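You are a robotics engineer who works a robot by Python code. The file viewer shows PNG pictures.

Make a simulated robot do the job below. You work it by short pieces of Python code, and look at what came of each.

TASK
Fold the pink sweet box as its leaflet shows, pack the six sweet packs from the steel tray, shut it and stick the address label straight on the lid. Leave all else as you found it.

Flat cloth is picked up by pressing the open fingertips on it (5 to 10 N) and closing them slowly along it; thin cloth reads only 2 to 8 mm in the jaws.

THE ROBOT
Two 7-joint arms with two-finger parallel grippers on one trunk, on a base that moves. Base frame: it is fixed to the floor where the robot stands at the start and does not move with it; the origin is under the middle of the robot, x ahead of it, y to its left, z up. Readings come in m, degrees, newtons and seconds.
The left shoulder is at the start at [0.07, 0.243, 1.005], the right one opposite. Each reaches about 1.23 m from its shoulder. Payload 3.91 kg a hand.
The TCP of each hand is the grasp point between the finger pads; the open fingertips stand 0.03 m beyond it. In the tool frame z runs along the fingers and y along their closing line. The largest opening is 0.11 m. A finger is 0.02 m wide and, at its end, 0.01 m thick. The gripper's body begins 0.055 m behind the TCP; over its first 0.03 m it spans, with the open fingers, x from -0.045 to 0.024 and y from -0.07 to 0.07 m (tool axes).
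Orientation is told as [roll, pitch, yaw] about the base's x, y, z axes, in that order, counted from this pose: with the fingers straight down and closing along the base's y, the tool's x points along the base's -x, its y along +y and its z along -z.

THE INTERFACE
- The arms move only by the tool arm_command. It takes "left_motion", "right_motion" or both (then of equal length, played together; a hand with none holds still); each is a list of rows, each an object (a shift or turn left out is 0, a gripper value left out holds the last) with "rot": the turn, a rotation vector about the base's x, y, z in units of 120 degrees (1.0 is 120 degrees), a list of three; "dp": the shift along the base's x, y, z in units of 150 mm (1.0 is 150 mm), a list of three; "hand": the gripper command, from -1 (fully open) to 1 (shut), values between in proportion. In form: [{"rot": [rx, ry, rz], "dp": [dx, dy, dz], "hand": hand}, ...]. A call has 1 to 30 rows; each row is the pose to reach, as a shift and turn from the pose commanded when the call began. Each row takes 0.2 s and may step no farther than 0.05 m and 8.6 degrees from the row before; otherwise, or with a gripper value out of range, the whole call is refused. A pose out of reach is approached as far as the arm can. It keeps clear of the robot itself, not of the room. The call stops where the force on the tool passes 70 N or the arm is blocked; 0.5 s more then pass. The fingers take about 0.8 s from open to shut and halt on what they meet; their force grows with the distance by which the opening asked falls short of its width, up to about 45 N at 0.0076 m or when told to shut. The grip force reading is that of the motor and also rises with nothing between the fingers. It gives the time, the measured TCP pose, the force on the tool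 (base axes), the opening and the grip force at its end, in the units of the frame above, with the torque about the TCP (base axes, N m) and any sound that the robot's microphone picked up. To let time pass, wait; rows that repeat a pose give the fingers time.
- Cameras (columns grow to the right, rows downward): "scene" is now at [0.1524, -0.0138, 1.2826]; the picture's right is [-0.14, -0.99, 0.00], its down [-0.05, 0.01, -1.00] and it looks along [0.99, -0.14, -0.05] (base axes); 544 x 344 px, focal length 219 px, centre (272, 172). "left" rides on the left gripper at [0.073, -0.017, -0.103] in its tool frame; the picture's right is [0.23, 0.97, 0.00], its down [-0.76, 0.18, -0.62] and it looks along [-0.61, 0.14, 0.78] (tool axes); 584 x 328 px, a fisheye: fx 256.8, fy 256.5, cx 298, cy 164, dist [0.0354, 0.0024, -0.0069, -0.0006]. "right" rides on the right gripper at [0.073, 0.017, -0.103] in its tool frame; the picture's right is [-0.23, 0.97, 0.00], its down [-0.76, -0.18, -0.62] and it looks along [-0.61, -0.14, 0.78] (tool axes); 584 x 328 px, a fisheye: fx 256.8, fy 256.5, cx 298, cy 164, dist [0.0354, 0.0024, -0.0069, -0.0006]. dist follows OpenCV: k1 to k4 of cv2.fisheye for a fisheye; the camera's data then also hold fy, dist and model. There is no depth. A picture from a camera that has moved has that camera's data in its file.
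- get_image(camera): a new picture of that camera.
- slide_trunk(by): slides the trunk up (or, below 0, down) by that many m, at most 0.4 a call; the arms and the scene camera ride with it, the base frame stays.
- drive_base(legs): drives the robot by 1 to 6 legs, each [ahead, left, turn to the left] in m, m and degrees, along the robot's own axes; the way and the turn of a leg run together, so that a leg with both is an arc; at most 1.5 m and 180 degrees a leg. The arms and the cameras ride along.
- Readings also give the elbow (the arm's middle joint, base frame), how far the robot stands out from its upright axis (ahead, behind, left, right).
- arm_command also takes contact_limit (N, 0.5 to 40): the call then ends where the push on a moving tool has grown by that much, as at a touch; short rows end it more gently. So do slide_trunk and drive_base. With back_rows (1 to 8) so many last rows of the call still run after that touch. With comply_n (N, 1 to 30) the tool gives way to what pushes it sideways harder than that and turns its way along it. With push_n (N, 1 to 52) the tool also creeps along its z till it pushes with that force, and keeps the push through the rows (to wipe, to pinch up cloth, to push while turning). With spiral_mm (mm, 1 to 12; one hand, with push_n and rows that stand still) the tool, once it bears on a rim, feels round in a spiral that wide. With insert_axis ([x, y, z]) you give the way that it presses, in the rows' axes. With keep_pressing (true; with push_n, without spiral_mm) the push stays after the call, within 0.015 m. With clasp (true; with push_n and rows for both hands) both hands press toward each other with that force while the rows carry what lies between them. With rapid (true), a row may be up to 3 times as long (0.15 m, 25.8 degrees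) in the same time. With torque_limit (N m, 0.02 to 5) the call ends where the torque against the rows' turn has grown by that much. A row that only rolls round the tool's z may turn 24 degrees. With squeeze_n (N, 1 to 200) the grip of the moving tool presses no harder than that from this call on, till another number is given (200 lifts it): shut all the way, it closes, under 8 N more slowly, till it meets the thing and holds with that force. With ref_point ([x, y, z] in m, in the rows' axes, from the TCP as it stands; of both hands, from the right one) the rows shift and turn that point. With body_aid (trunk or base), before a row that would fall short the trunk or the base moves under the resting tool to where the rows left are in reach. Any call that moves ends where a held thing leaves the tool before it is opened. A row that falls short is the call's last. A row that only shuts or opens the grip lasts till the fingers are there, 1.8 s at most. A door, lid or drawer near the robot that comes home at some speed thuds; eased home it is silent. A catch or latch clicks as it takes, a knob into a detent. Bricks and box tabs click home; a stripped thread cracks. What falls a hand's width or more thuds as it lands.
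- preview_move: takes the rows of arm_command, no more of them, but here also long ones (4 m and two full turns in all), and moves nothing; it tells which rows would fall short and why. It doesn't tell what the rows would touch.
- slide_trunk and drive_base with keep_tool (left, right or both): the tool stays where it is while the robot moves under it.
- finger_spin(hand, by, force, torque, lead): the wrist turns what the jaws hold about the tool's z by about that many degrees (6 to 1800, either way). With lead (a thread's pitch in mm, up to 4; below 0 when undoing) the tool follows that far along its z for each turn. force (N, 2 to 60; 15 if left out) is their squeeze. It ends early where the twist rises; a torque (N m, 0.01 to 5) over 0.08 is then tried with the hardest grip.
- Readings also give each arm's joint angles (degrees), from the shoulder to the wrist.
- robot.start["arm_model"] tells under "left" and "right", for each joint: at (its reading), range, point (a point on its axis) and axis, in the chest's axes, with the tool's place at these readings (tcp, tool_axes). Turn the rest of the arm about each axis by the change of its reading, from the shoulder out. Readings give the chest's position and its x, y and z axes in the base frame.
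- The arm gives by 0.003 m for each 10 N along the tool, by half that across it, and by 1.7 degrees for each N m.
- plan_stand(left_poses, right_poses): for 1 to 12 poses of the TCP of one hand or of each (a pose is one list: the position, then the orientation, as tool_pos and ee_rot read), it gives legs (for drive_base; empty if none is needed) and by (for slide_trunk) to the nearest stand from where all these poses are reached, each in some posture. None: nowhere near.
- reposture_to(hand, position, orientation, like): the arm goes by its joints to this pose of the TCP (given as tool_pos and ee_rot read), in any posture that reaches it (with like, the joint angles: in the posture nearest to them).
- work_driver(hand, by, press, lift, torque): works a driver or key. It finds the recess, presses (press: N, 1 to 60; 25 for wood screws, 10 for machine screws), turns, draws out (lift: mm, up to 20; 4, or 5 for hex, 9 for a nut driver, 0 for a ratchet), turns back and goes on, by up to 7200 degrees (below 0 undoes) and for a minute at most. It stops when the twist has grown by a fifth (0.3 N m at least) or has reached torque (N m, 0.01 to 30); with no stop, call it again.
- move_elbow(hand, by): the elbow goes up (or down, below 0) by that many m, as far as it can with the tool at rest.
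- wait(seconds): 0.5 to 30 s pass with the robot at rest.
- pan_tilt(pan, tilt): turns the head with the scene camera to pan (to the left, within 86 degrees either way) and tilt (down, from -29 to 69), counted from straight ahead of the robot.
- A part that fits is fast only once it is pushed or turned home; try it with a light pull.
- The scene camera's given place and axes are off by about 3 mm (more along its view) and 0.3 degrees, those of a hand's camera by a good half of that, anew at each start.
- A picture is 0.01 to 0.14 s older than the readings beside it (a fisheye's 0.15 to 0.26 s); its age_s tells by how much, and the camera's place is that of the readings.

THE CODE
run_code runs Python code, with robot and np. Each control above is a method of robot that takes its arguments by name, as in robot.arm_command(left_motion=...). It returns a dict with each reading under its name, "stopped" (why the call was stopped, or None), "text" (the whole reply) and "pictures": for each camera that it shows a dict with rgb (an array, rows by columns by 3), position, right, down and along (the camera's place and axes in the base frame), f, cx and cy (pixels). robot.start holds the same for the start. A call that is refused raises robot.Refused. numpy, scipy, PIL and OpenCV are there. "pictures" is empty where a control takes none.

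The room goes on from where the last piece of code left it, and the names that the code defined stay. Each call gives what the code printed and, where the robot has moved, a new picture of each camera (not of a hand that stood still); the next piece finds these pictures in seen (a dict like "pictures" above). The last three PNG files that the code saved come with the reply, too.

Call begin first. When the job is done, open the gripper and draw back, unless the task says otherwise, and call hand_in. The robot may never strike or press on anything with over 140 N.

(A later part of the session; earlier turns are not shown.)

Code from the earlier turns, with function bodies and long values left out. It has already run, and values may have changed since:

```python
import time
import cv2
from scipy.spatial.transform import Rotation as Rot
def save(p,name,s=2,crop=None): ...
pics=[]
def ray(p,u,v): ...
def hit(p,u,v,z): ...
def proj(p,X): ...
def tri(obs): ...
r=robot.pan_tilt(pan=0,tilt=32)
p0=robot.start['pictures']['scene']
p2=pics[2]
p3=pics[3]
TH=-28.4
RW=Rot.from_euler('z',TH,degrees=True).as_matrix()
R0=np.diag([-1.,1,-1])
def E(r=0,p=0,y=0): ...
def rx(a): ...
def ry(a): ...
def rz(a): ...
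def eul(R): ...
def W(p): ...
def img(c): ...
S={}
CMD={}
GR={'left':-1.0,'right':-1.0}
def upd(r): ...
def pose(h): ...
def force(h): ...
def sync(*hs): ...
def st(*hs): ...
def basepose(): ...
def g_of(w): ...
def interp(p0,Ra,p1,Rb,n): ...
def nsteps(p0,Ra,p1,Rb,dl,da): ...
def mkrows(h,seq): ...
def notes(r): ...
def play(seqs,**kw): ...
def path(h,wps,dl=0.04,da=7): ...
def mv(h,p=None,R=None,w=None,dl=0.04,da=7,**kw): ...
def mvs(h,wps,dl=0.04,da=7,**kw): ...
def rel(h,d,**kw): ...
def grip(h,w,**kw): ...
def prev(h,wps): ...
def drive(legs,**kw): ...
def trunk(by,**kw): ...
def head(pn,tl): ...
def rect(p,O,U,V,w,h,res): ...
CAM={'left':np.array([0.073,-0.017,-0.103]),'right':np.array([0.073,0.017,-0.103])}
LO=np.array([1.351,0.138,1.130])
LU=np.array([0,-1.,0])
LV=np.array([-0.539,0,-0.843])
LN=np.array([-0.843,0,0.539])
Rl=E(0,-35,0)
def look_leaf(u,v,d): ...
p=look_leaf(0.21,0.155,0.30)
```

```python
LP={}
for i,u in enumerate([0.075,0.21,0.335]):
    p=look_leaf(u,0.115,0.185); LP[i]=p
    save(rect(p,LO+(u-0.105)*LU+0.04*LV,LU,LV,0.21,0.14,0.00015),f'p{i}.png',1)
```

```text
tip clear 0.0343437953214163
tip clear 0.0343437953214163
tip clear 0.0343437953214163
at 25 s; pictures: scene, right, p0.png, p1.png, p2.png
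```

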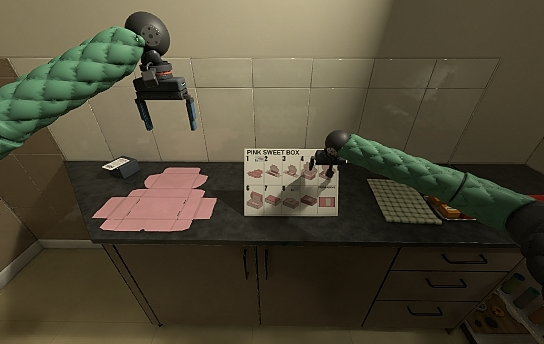

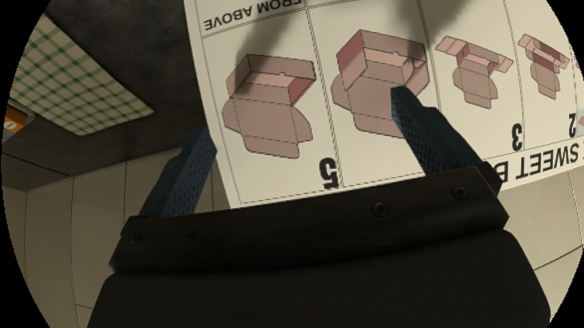

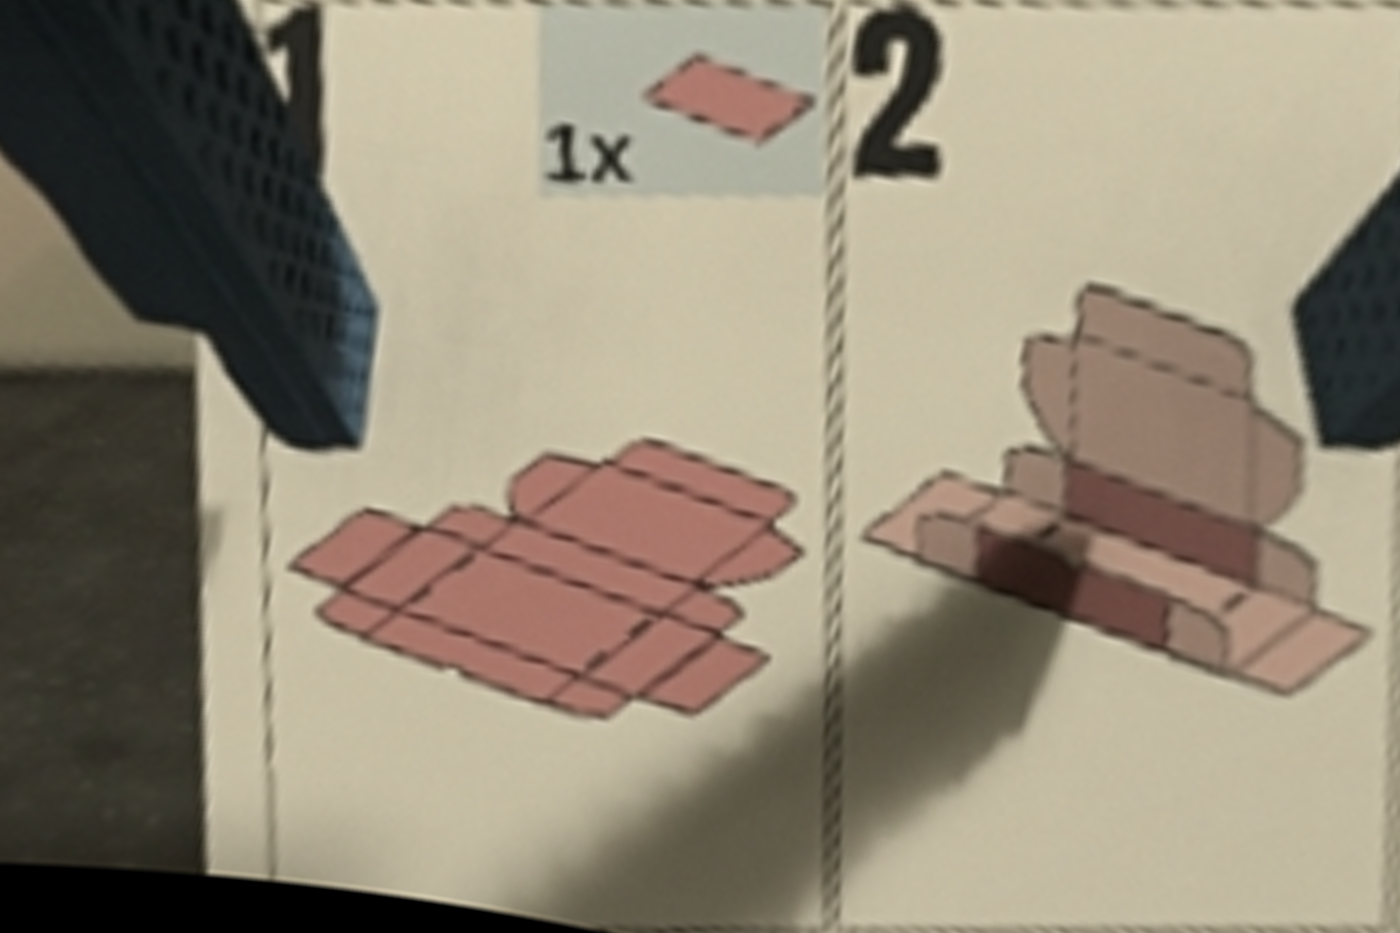

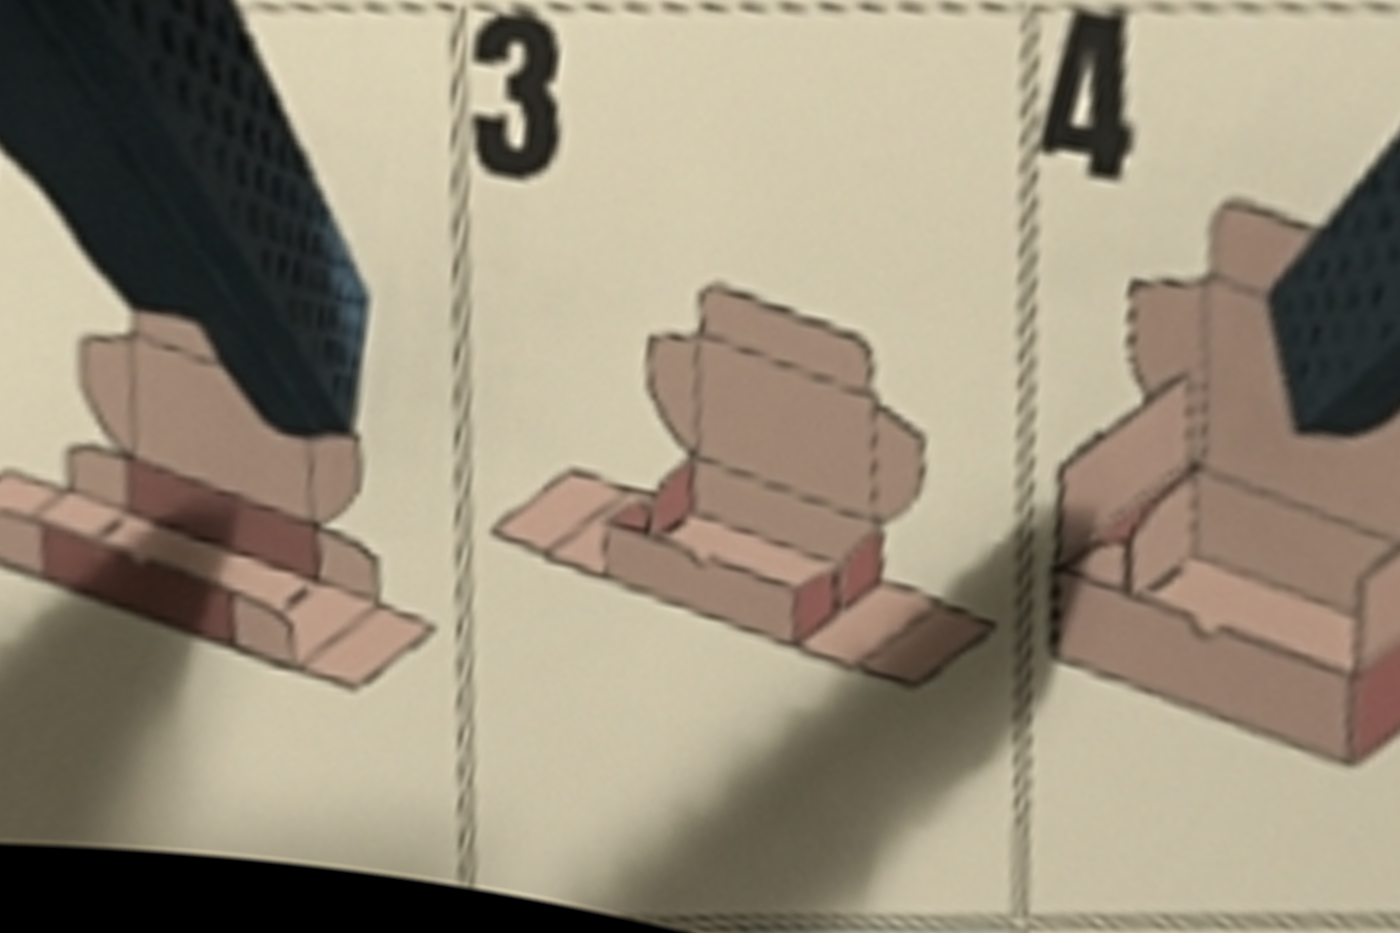

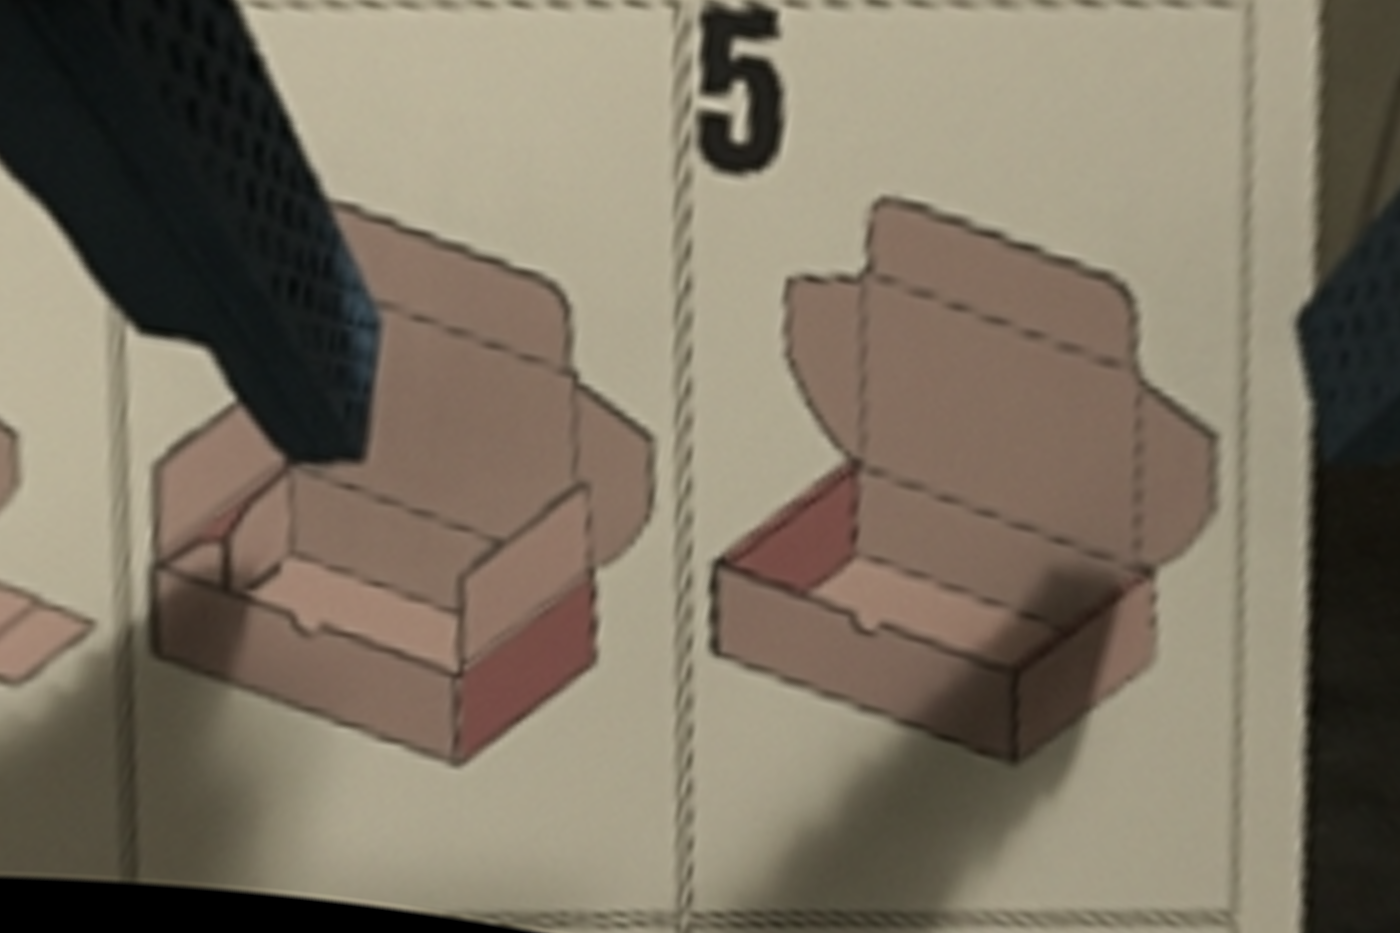

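```python
for i,u in enumerate([0.33,0.21,0.085]):
    p=look_leaf(u,0.245,0.185); LP[3+i]=p
    save(rect(p,LO+(u-0.105)*LU+0.175*LV,LU,LV,0.21,0.14,0.00015),f'p{2-i}.png',1)
mv('right',(1.05,-0.1,1.25),E(0,-20,0))
```

```text
tip clear 0.034343795321416556
tip clear 0.034343795321416556
tip clear 0.034343795321416556
at 31 s; pictures: scene, right, p2.png, p1.png, p0.png
```

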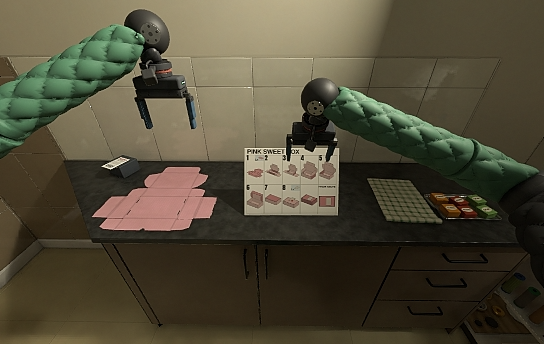

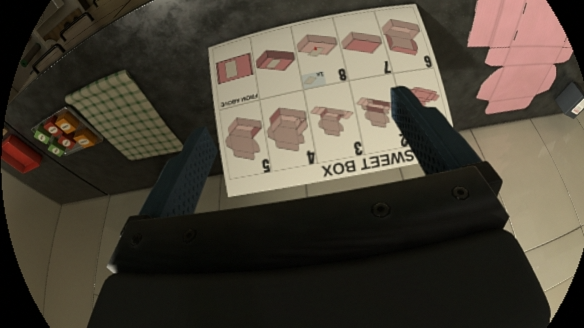

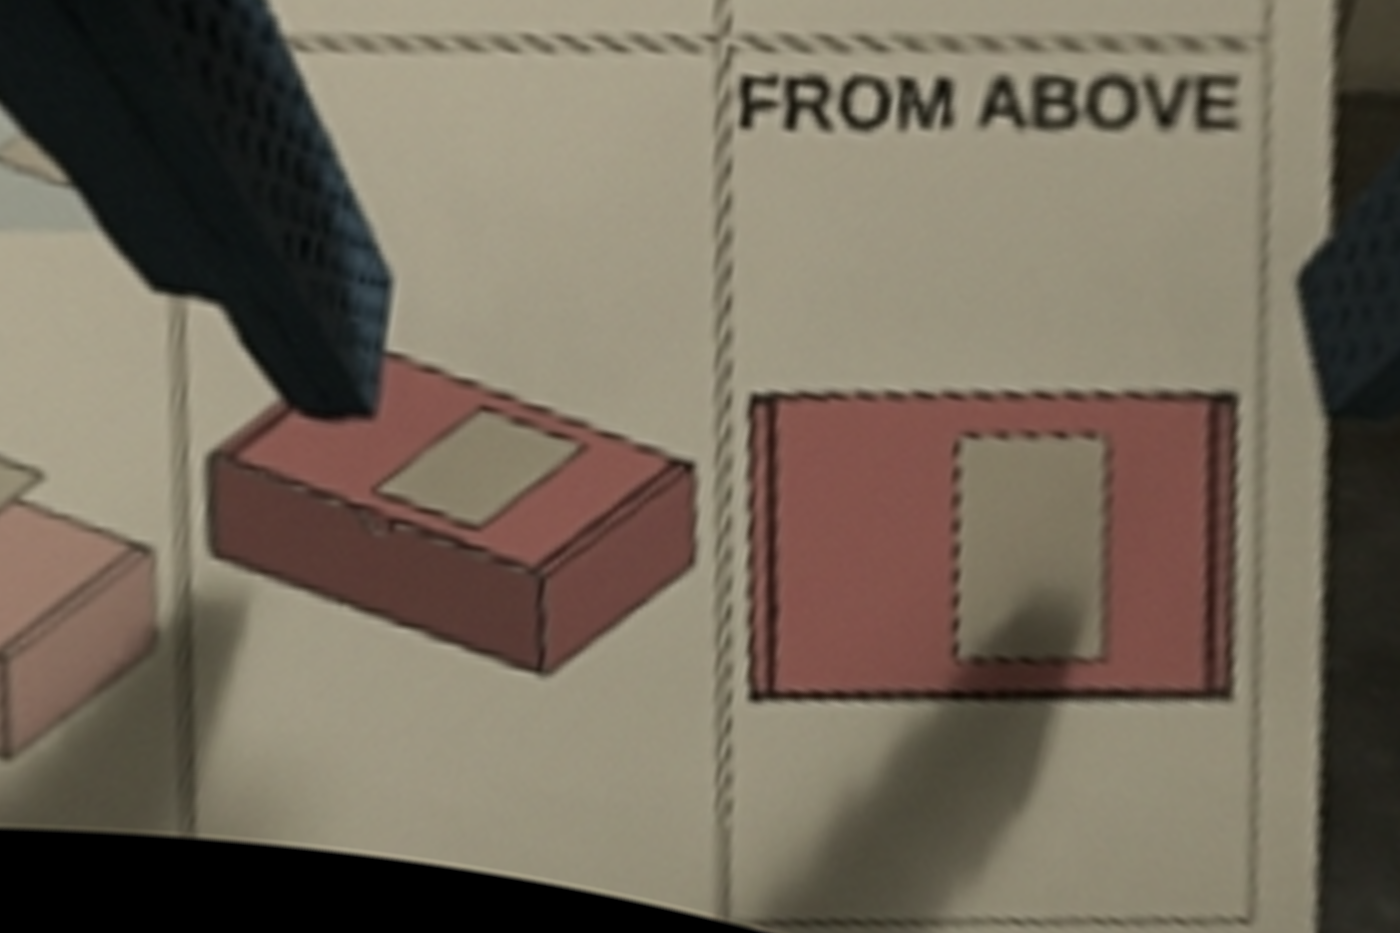

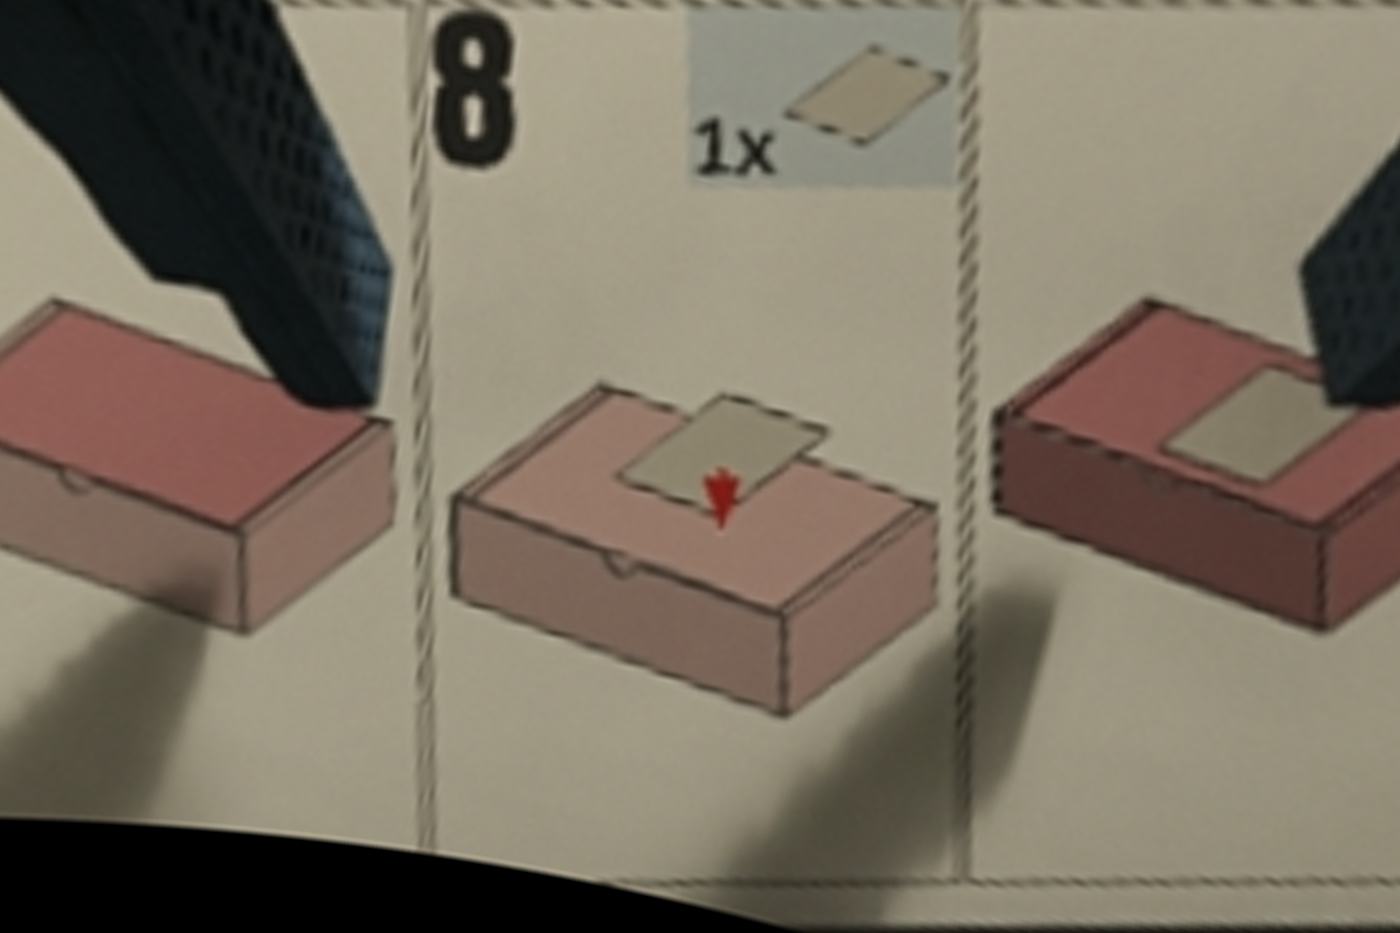

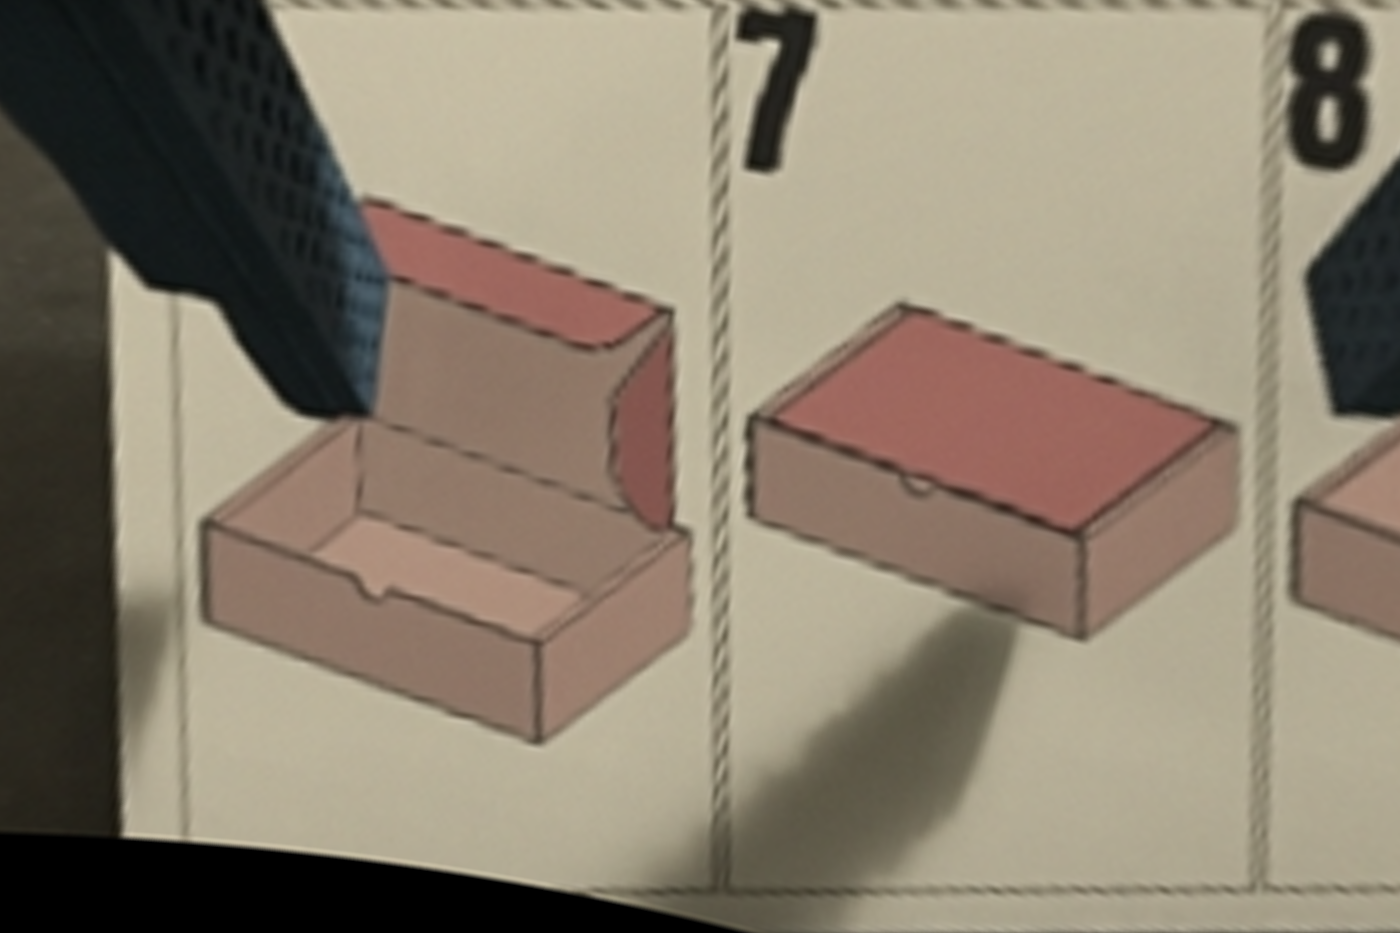

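```python
head(70,62); p=img('scene'); save(p,'a.png',2.5); pd=p
p2w=W(pics[2]); p1w=W(pics[1])
print(tri([(p2w,487/2.5,570/2.5),(p1w,897/2.5,808/2.5)]))
print(p['position'])
```

```text
(array([0.4757, 0.7402, 0.1448]), [array([-0.2, -1. ]), array([-0.5,  1.1])])
[0.3883 0.0626 1.5229]
at 32 s; pictures: scene, a.png
```

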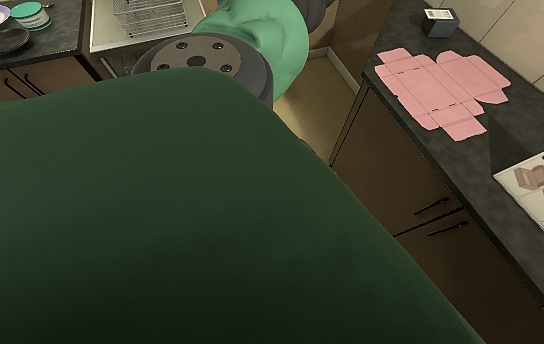

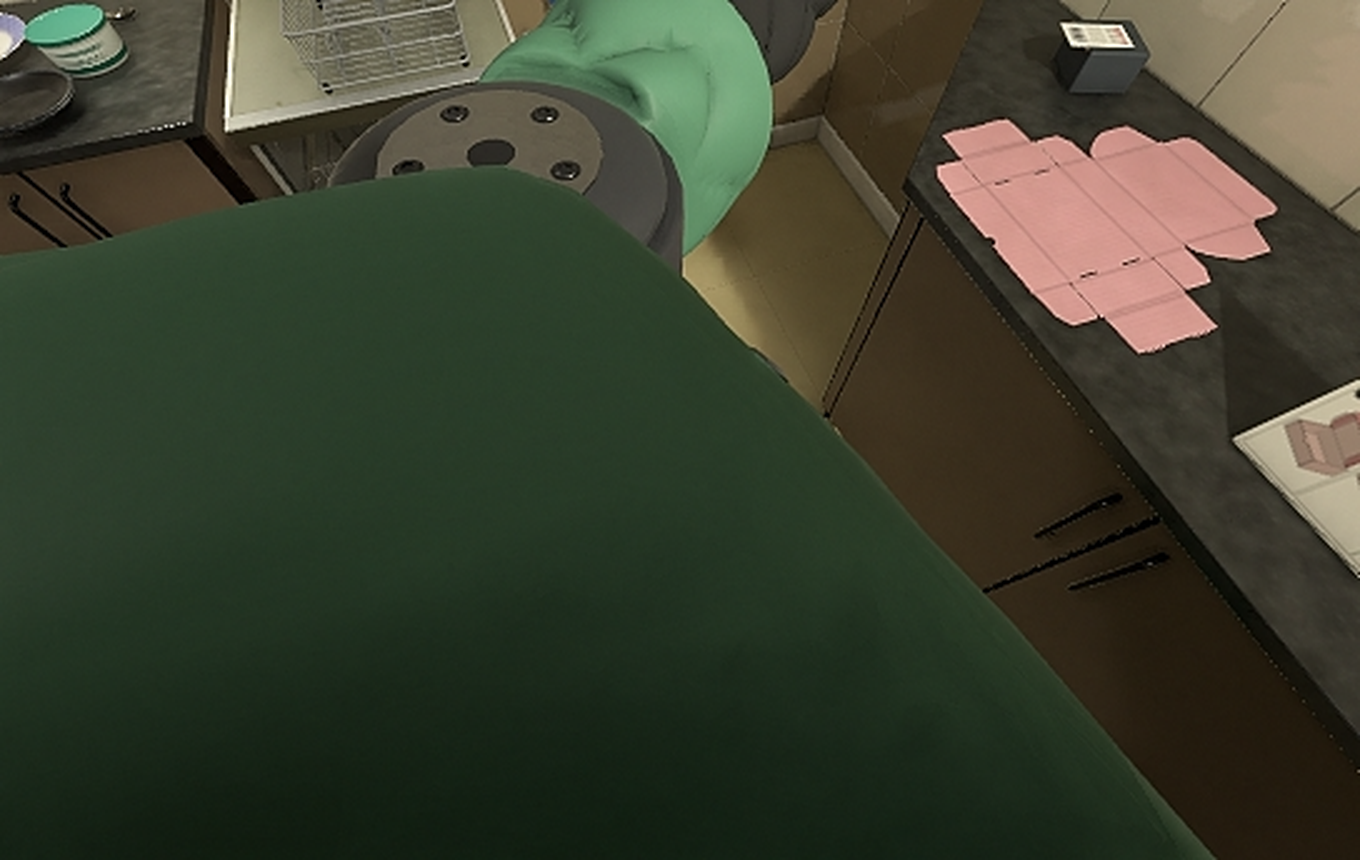

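```python
head(0,45)
drive([[0.20,0.35,-0.8]])
st()
play({'right':path('right',[((1.27,0.45,1.17),E(0,0,0))]),'left':path('left',[((1.15,0.85,1.3),E(0,0,0))])})
time.sleep(.3)
p=img('right'); B0=p
ZT=0.868
def top(p,z=None,a0=1.65,b0=0.85,w=0.7,h=0.65,res=0.0005,grid=0.05):
    z=ZT if z is None else z
    im=rect(p,(a0,b0,z),(0,-1,0),(-1,0,0),w,h,res).copy()
    if grid:
        for a in np.arange(np.ceil((a0-h)/grid)*grid,a0,grid):
            y=int((a0-a)/res); cv2.line(im,(0,y),(12,y),(0,255,0),1); cv2.putText(im,f'{a:.2f}',(14,y+4),0,0.45,(0,255,0),1)
        for b in np.arange(np.ceil((b0-w)/grid)*grid,b0,grid):
            x=int((b0-b)/res); cv2.line(im,(x,0),(x,12),(0,255,0),1); cv2.putText(im,f'{b:.2f}',(x-16,26),0,0.45,(0,255,0),1)
    return im
save(top(p),'a.png',1)
save(top(img('scene')),'b.png',1)
st()
```

```text
base [0.5021 0.3493 0.1   ]  None
left p [1.2372 0.6224 1.3641] rpy [0.  0.1 0. ] F [-0.5  0.2  0.4] w 0.1099 g 0.3 q [88.9, 49.3, -62.5, 105.9, 96.5, -115.6, 57.9]
right p [1.2498 0.2342 1.2501] rpy [ -0.1 -20.3  -0.7] F [-0.5  1.2 -0.2] w 0.1102 g 0.1 q [79.9, 39.6, -65.8, 115.7, 69.9, -102.8, 69.6]
left p [1.1501 0.848  1.3039] rpy [0.  0.1 0. ] F [-1.2  0.1 -0.8] w 0.1099 g 0.0 q [95.3, 76.3, -77.3, 112.6, 97.8, -105.7, 37.5]
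right p [1.2667 0.4513 1.1702] rpy [ 0.1 -0.1 -0.3] F [-0.3  0.6 -0.3] w 0.1102 g 0.0 q [82.0, 16.9, -76.3, 94.3, 82.5, -101.3, 75.8]
at 40 s; pictures: scene, right, left, a.png, b.png
```

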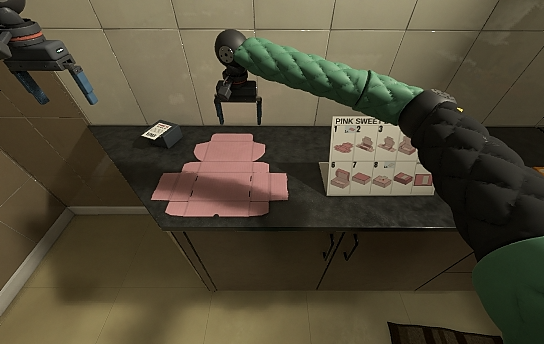

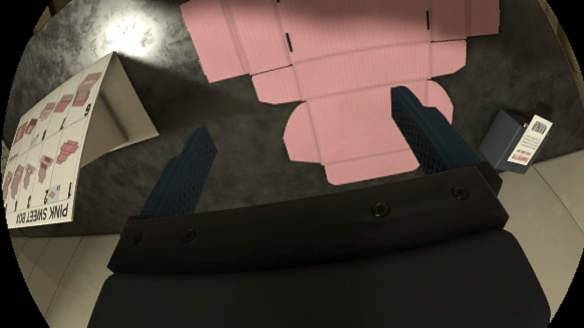

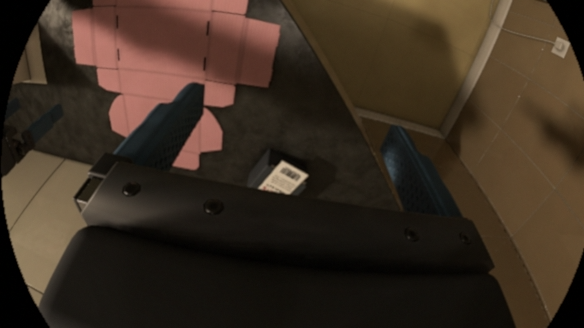

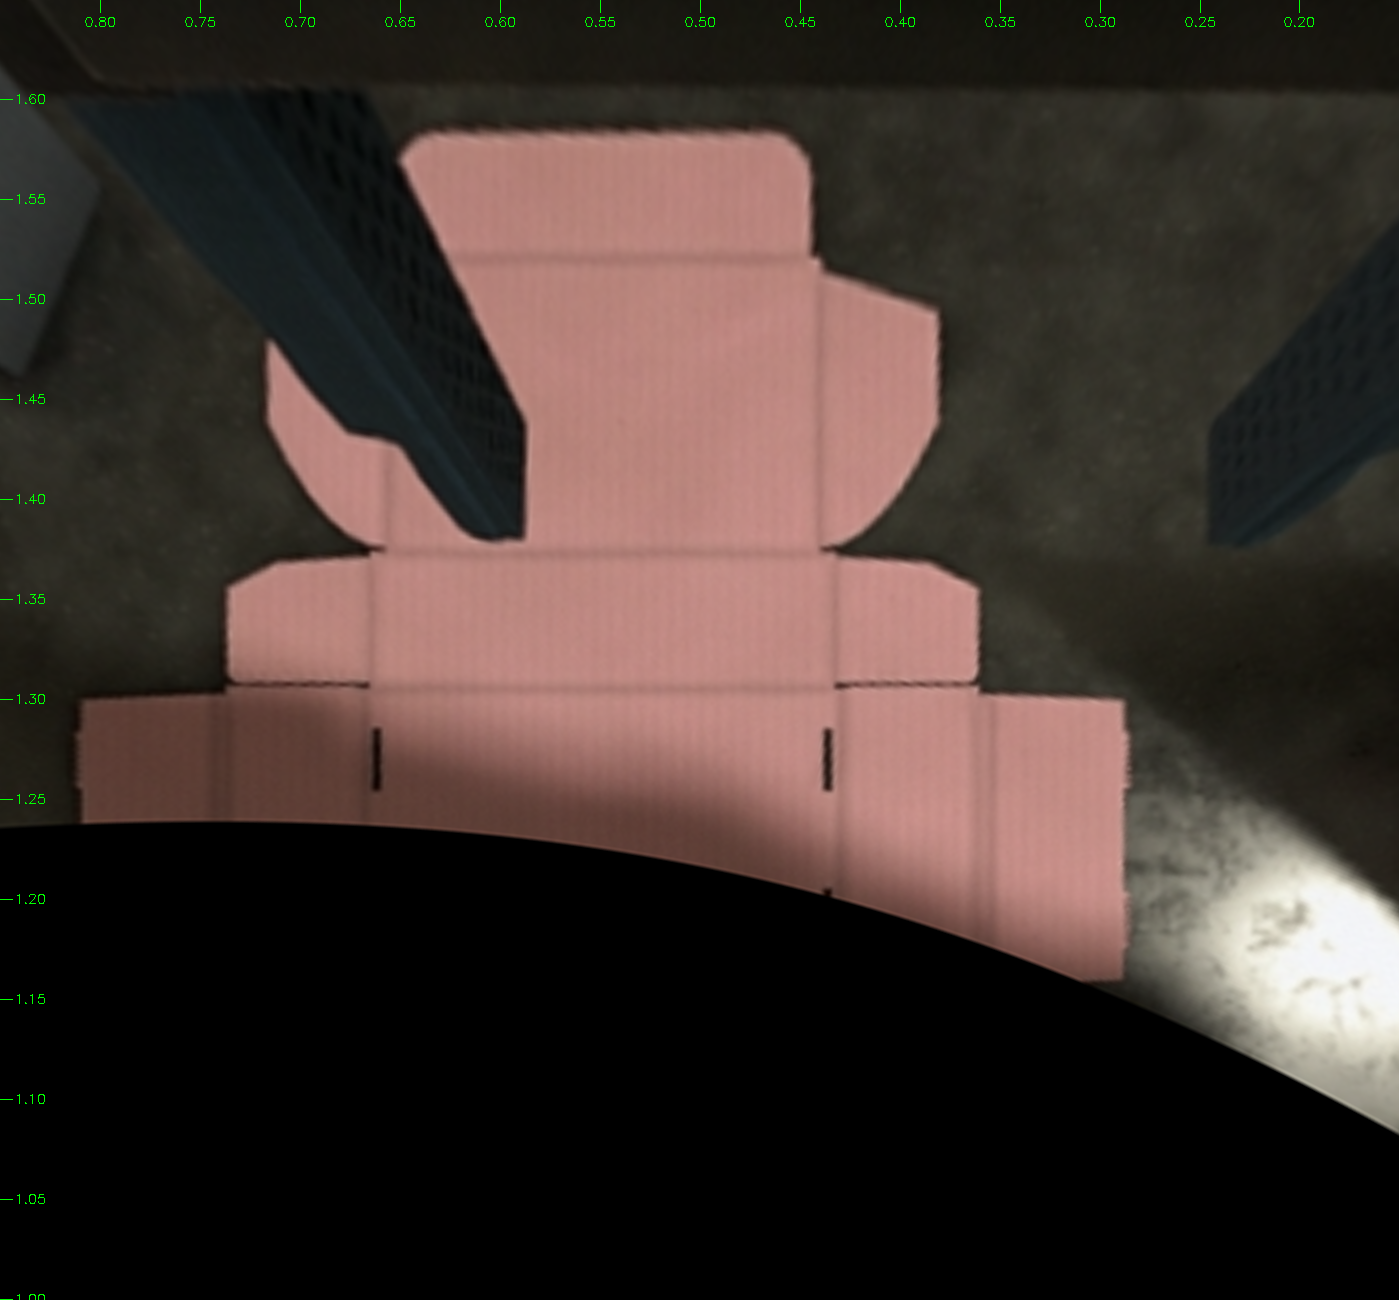

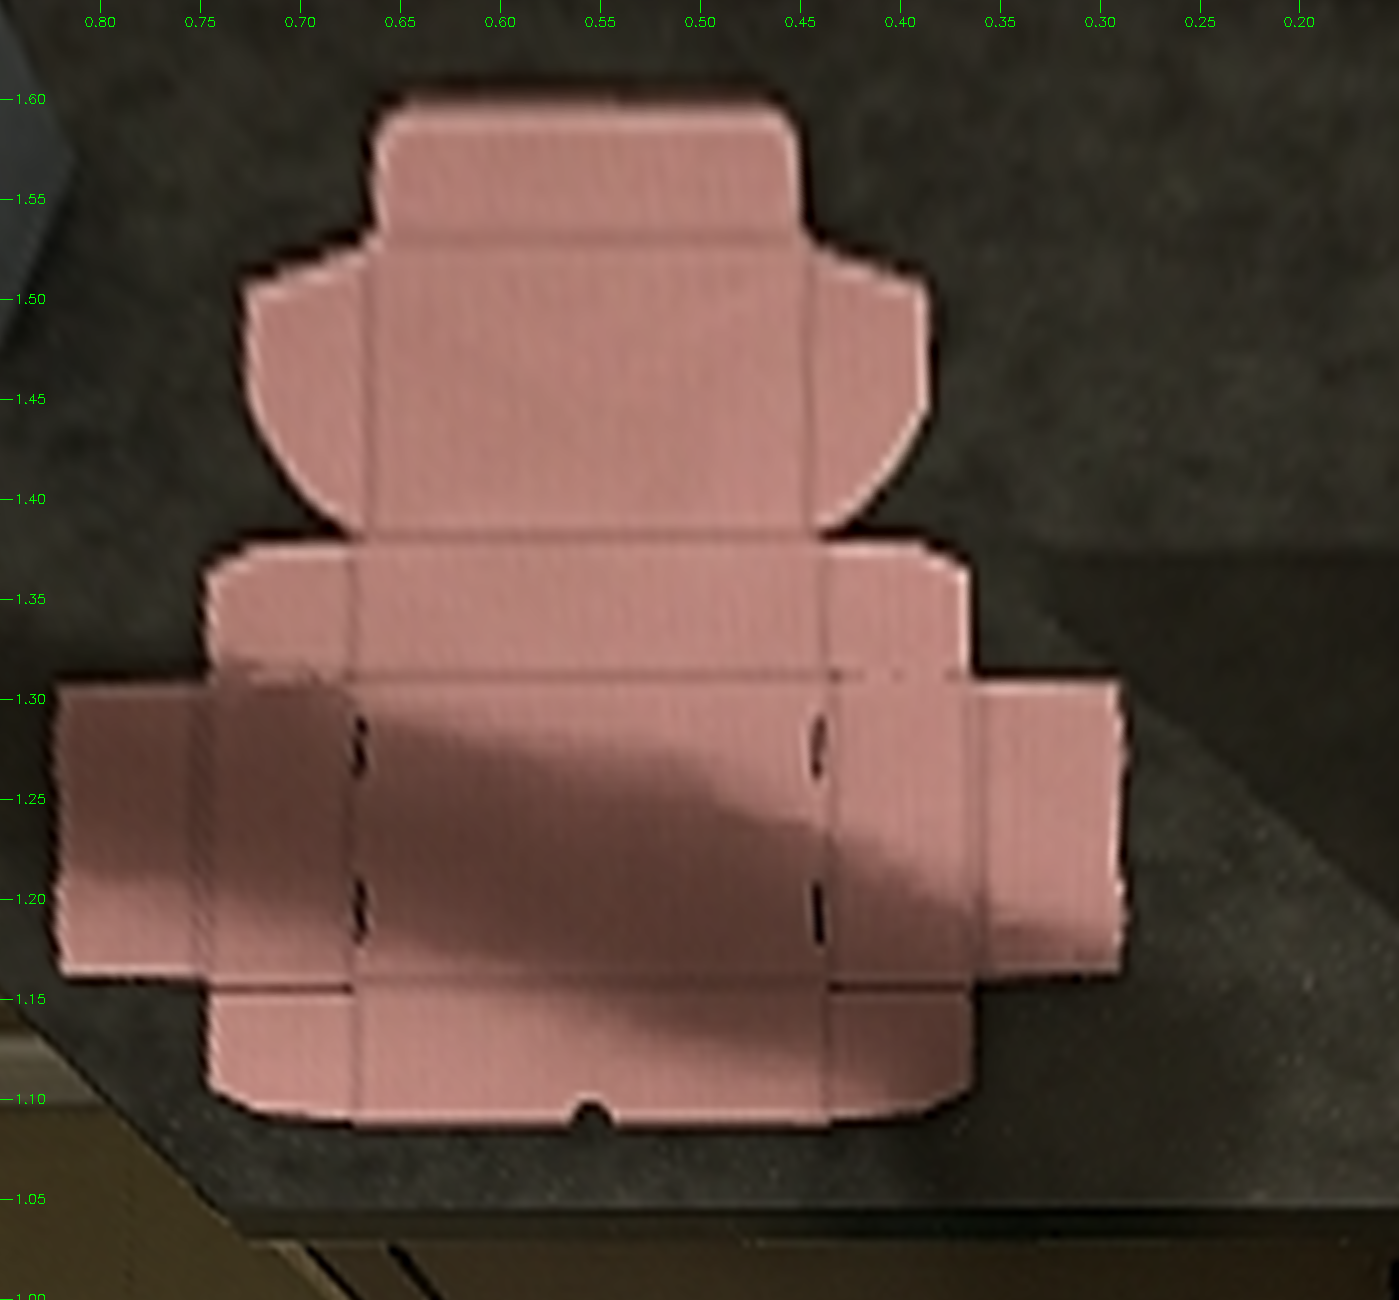

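```python
def hold(h,n=3,**kw):
    p,R=CMD[h]; return play({h:[(p,R,None)]*n},**kw)
def tip(h):
    p,R=pose(h); return p+R@np.array([0,0,0.03])
def T(tp,R): return np.array(tp,float)-R@np.array([0,0,0.03])
def probe(h,d,lim=2.5,step=0.002):
    r=rel(h,d,dl=step,contact_limit=lim)
    hold(h,4)
    print('tip',tip(h),'F',force(h)); return r
mv('right',T((1.22,0.25,0.93),E()),E(),w=0.0)
hold('right',4); st('right')
p=img('scene'); save(p,'a.png',5,crop=(200,60,400,240))
mv('right',T((1.22,0.25,0.885),E()))
probe('right',(0,0,-0.025))
rel('right',(0,0,0.02))
mv('right',T((1.22,0.50,0.89),E()))
probe('right',(0,0,-0.025))
rel('right',(0,0,0.03))
```

```text
right p [1.2185 0.2492 0.9612] rpy [-0.1 -0.1 -0.2] F [-0.9 -0.7  0.2] w 0.0 g 34.5 q [68.5, 38.4, -82.5, 107.6, 71.6, -89.0, 68.4]
tip [1.2212 0.2475 0.8602] F [ 0.8868  0.2521 -0.7   ]
tip [1.2195 0.4968 0.8648] F [-0.3043 -0.2782  0.5   ]
at 55 s; pictures: scene, right, a.png
```

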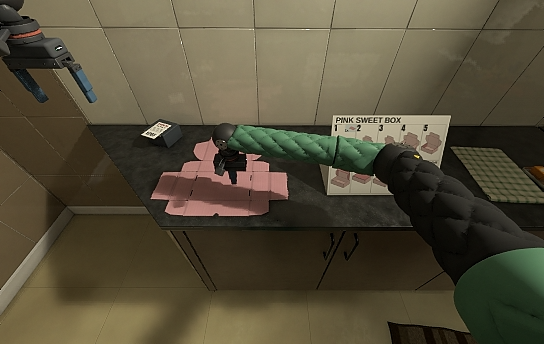

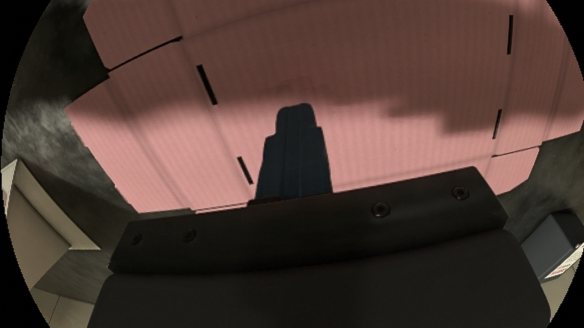

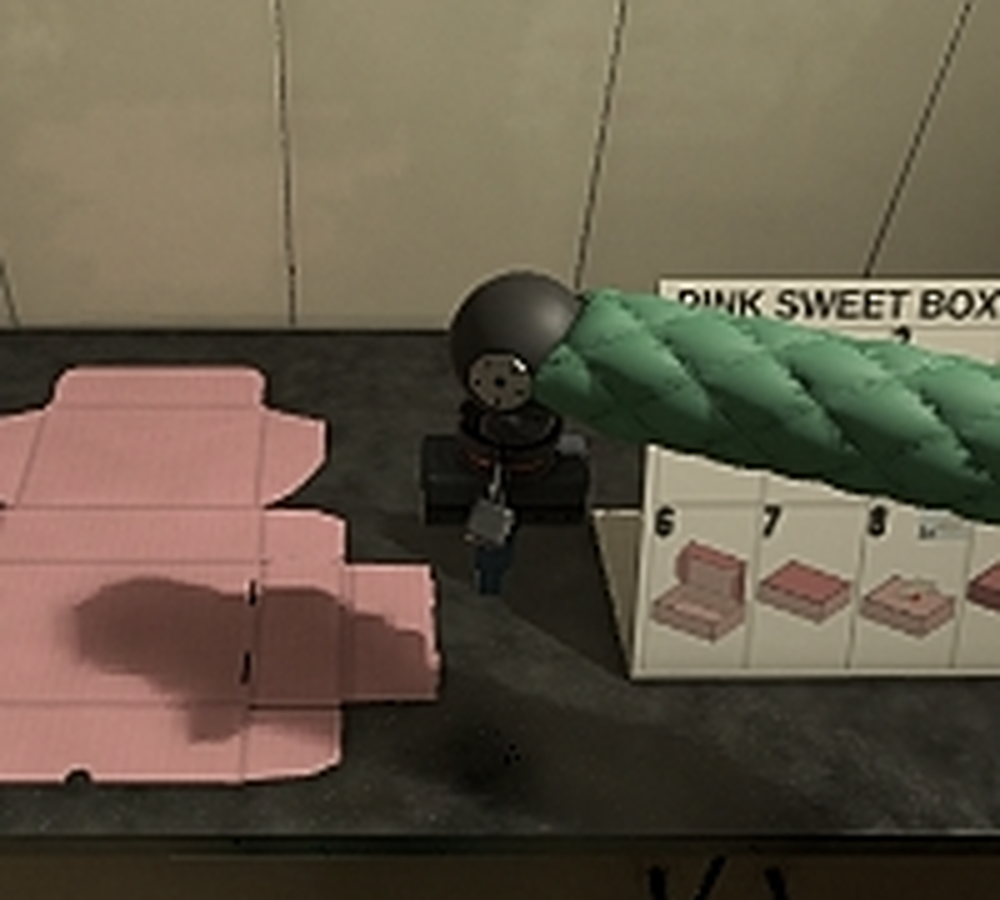

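```python
def cam_tool(h):
    p=img(h); t,R=pose(h); q=dict(p)
    q['position']=R.T@(p['position']-t)
    for k in ('right','down','along'): q[k]=R.T@p[k]
    return q
q=cam_tool('right')
print(q['position'])
im=cv2.resize(q['rgb'][60:240,200:400],None,fx=6,fy=6,interpolation=cv2.INTER_CUBIC)
im=np.clip(im.astype(float)*1.8,0,255).astype(np.uint8)
for z in (0.03,0.02,0.01,0.0,-0.02,-0.04):
    for y in (-0.01,0,0.01):
        u,v=proj(q,np.array([0.01,y,z]))[0]
        cv2.circle(im,(int((u-200+.5)*6),int((v-60+.5)*6)),3,(0,255,0),-1)
save(im,'a.png',1)
sync()
mv('right',T((1.22,0.50,0.868),E()),E())
probe('right',(0,0,-0.02))
```

```text
[ 0.0727  0.0177 -0.1047]
STOPPED stopped in row 5 (right hand): the force on the tool changed by as much as was asked; the commanded pose now lies on the row's line, as far along as the tool got
tip [1.2212 0.5024 0.8631] F [-0.4541  0.2092  0.6   ]
at 58 s; pictures: scene, right, a.png
```

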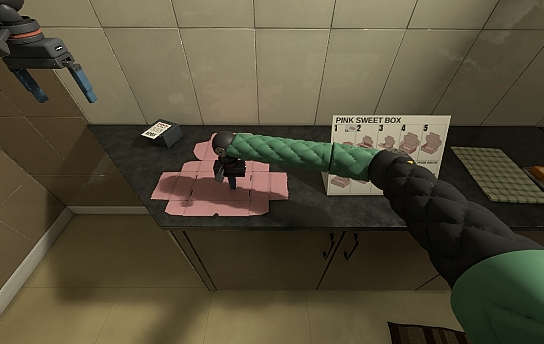

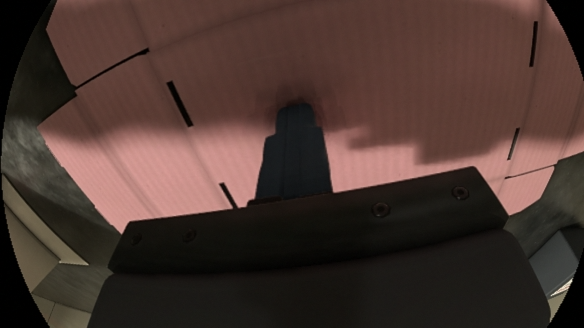

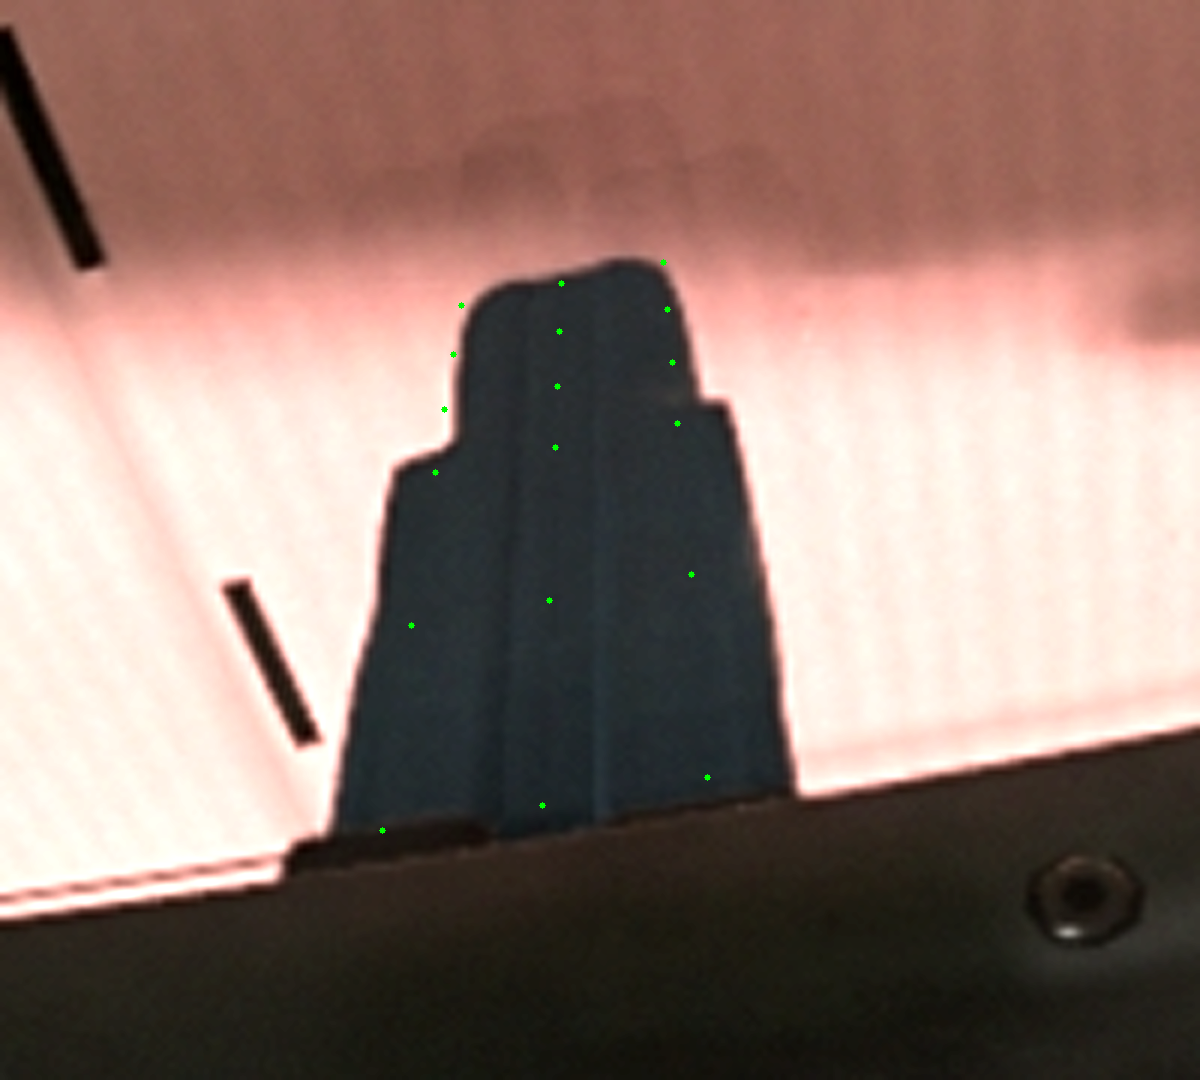

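```python
AM=robot.start['arm_model']
def fk(h,q=None):
    m=AM[h]; q=np.array(S[h+'_joint angles'] if q is None else q,float)
    R=np.eye(3); t=np.zeros(3); pts=[]
    for i in range(7):
        P=np.array(m['point'][i]); ax=np.array(m['axis'][i]); ax=ax/np.linalg.norm(ax)
        pts.append(R@P+t)
        Ri=Rot.from_rotvec(ax*np.radians(q[i]-m['at'][i])).as_matrix()
        t=R@(P-Ri@P)+t; R=R@Ri
    pts.append(R@np.array(m['tcp'])+t)
    C=np.array(S['chest axes']).T; c=np.array(S['chest position'])
    return np.array([RW.T@(C@x+c) for x in pts]), RW.T@C@R@np.array(m['tool_axes']).T
print(fk('right')[0], pose('right')[0], S['right_elbow'])
ZT=0.8625
sync(); rel('right',(0,0,0.05))
BP=[]
for i,(a,b) in enumerate([(1.13,0.44),(1.13,0.66),(1.36,0.55)]):
    mv('right',(a,b,1.05),E(0,0,0),w=0.11); time.sleep(0.3)
    p=img('right'); BP.append(p)
save(top(BP[0],a0=1.40,b0=0.60,w=0.36,h=0.38,res=0.0003,grid=0.02),'p0.png',1)
save(top(BP[1],a0=1.40,b0=0.86,w=0.36,h=0.38,res=0.0003,grid=0.02),'p1.png',1)
save(top(BP[2],a0=1.62,b0=0.76,w=0.42,h=0.33,res=0.0003,grid=0.02),'p2.png',1)
st()
```

```text
[[0.5745 0.1972 1.3319]
 [0.5744 0.1106 1.3324]
 [0.7193 0.0744 1.2691]
 [1.066  0.0261 1.1201]
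 [1.1358 0.1732 1.1007]
 [1.2137 0.5034 1.0904]
 [1.2143 0.5033 1.0354]
 [1.2157 0.5031 0.9003]] [1.2212 0.5025 0.8931] [0.9464, -0.4885, 1.1205]
left p [1.149  0.8488 1.3024] rpy [0.  0.1 0. ] F [ 0.3 -0.3  0.9] w 0.1099 g 0.1 q [97.4, 76.4, -79.4, 112.7, 98.1, -105.5, 37.6]
right p [1.3584 0.5525 1.0511] rpy [0.2 0.3 0.3] F [0.8 0.3 0.7] w 0.1098 g 0.0 q [77.2, 3.2, -79.5, 69.7, 74.6, -94.0, 64.3]
at 64 s; pictures: scene, right, p0.png, p1.png, p2.png
```

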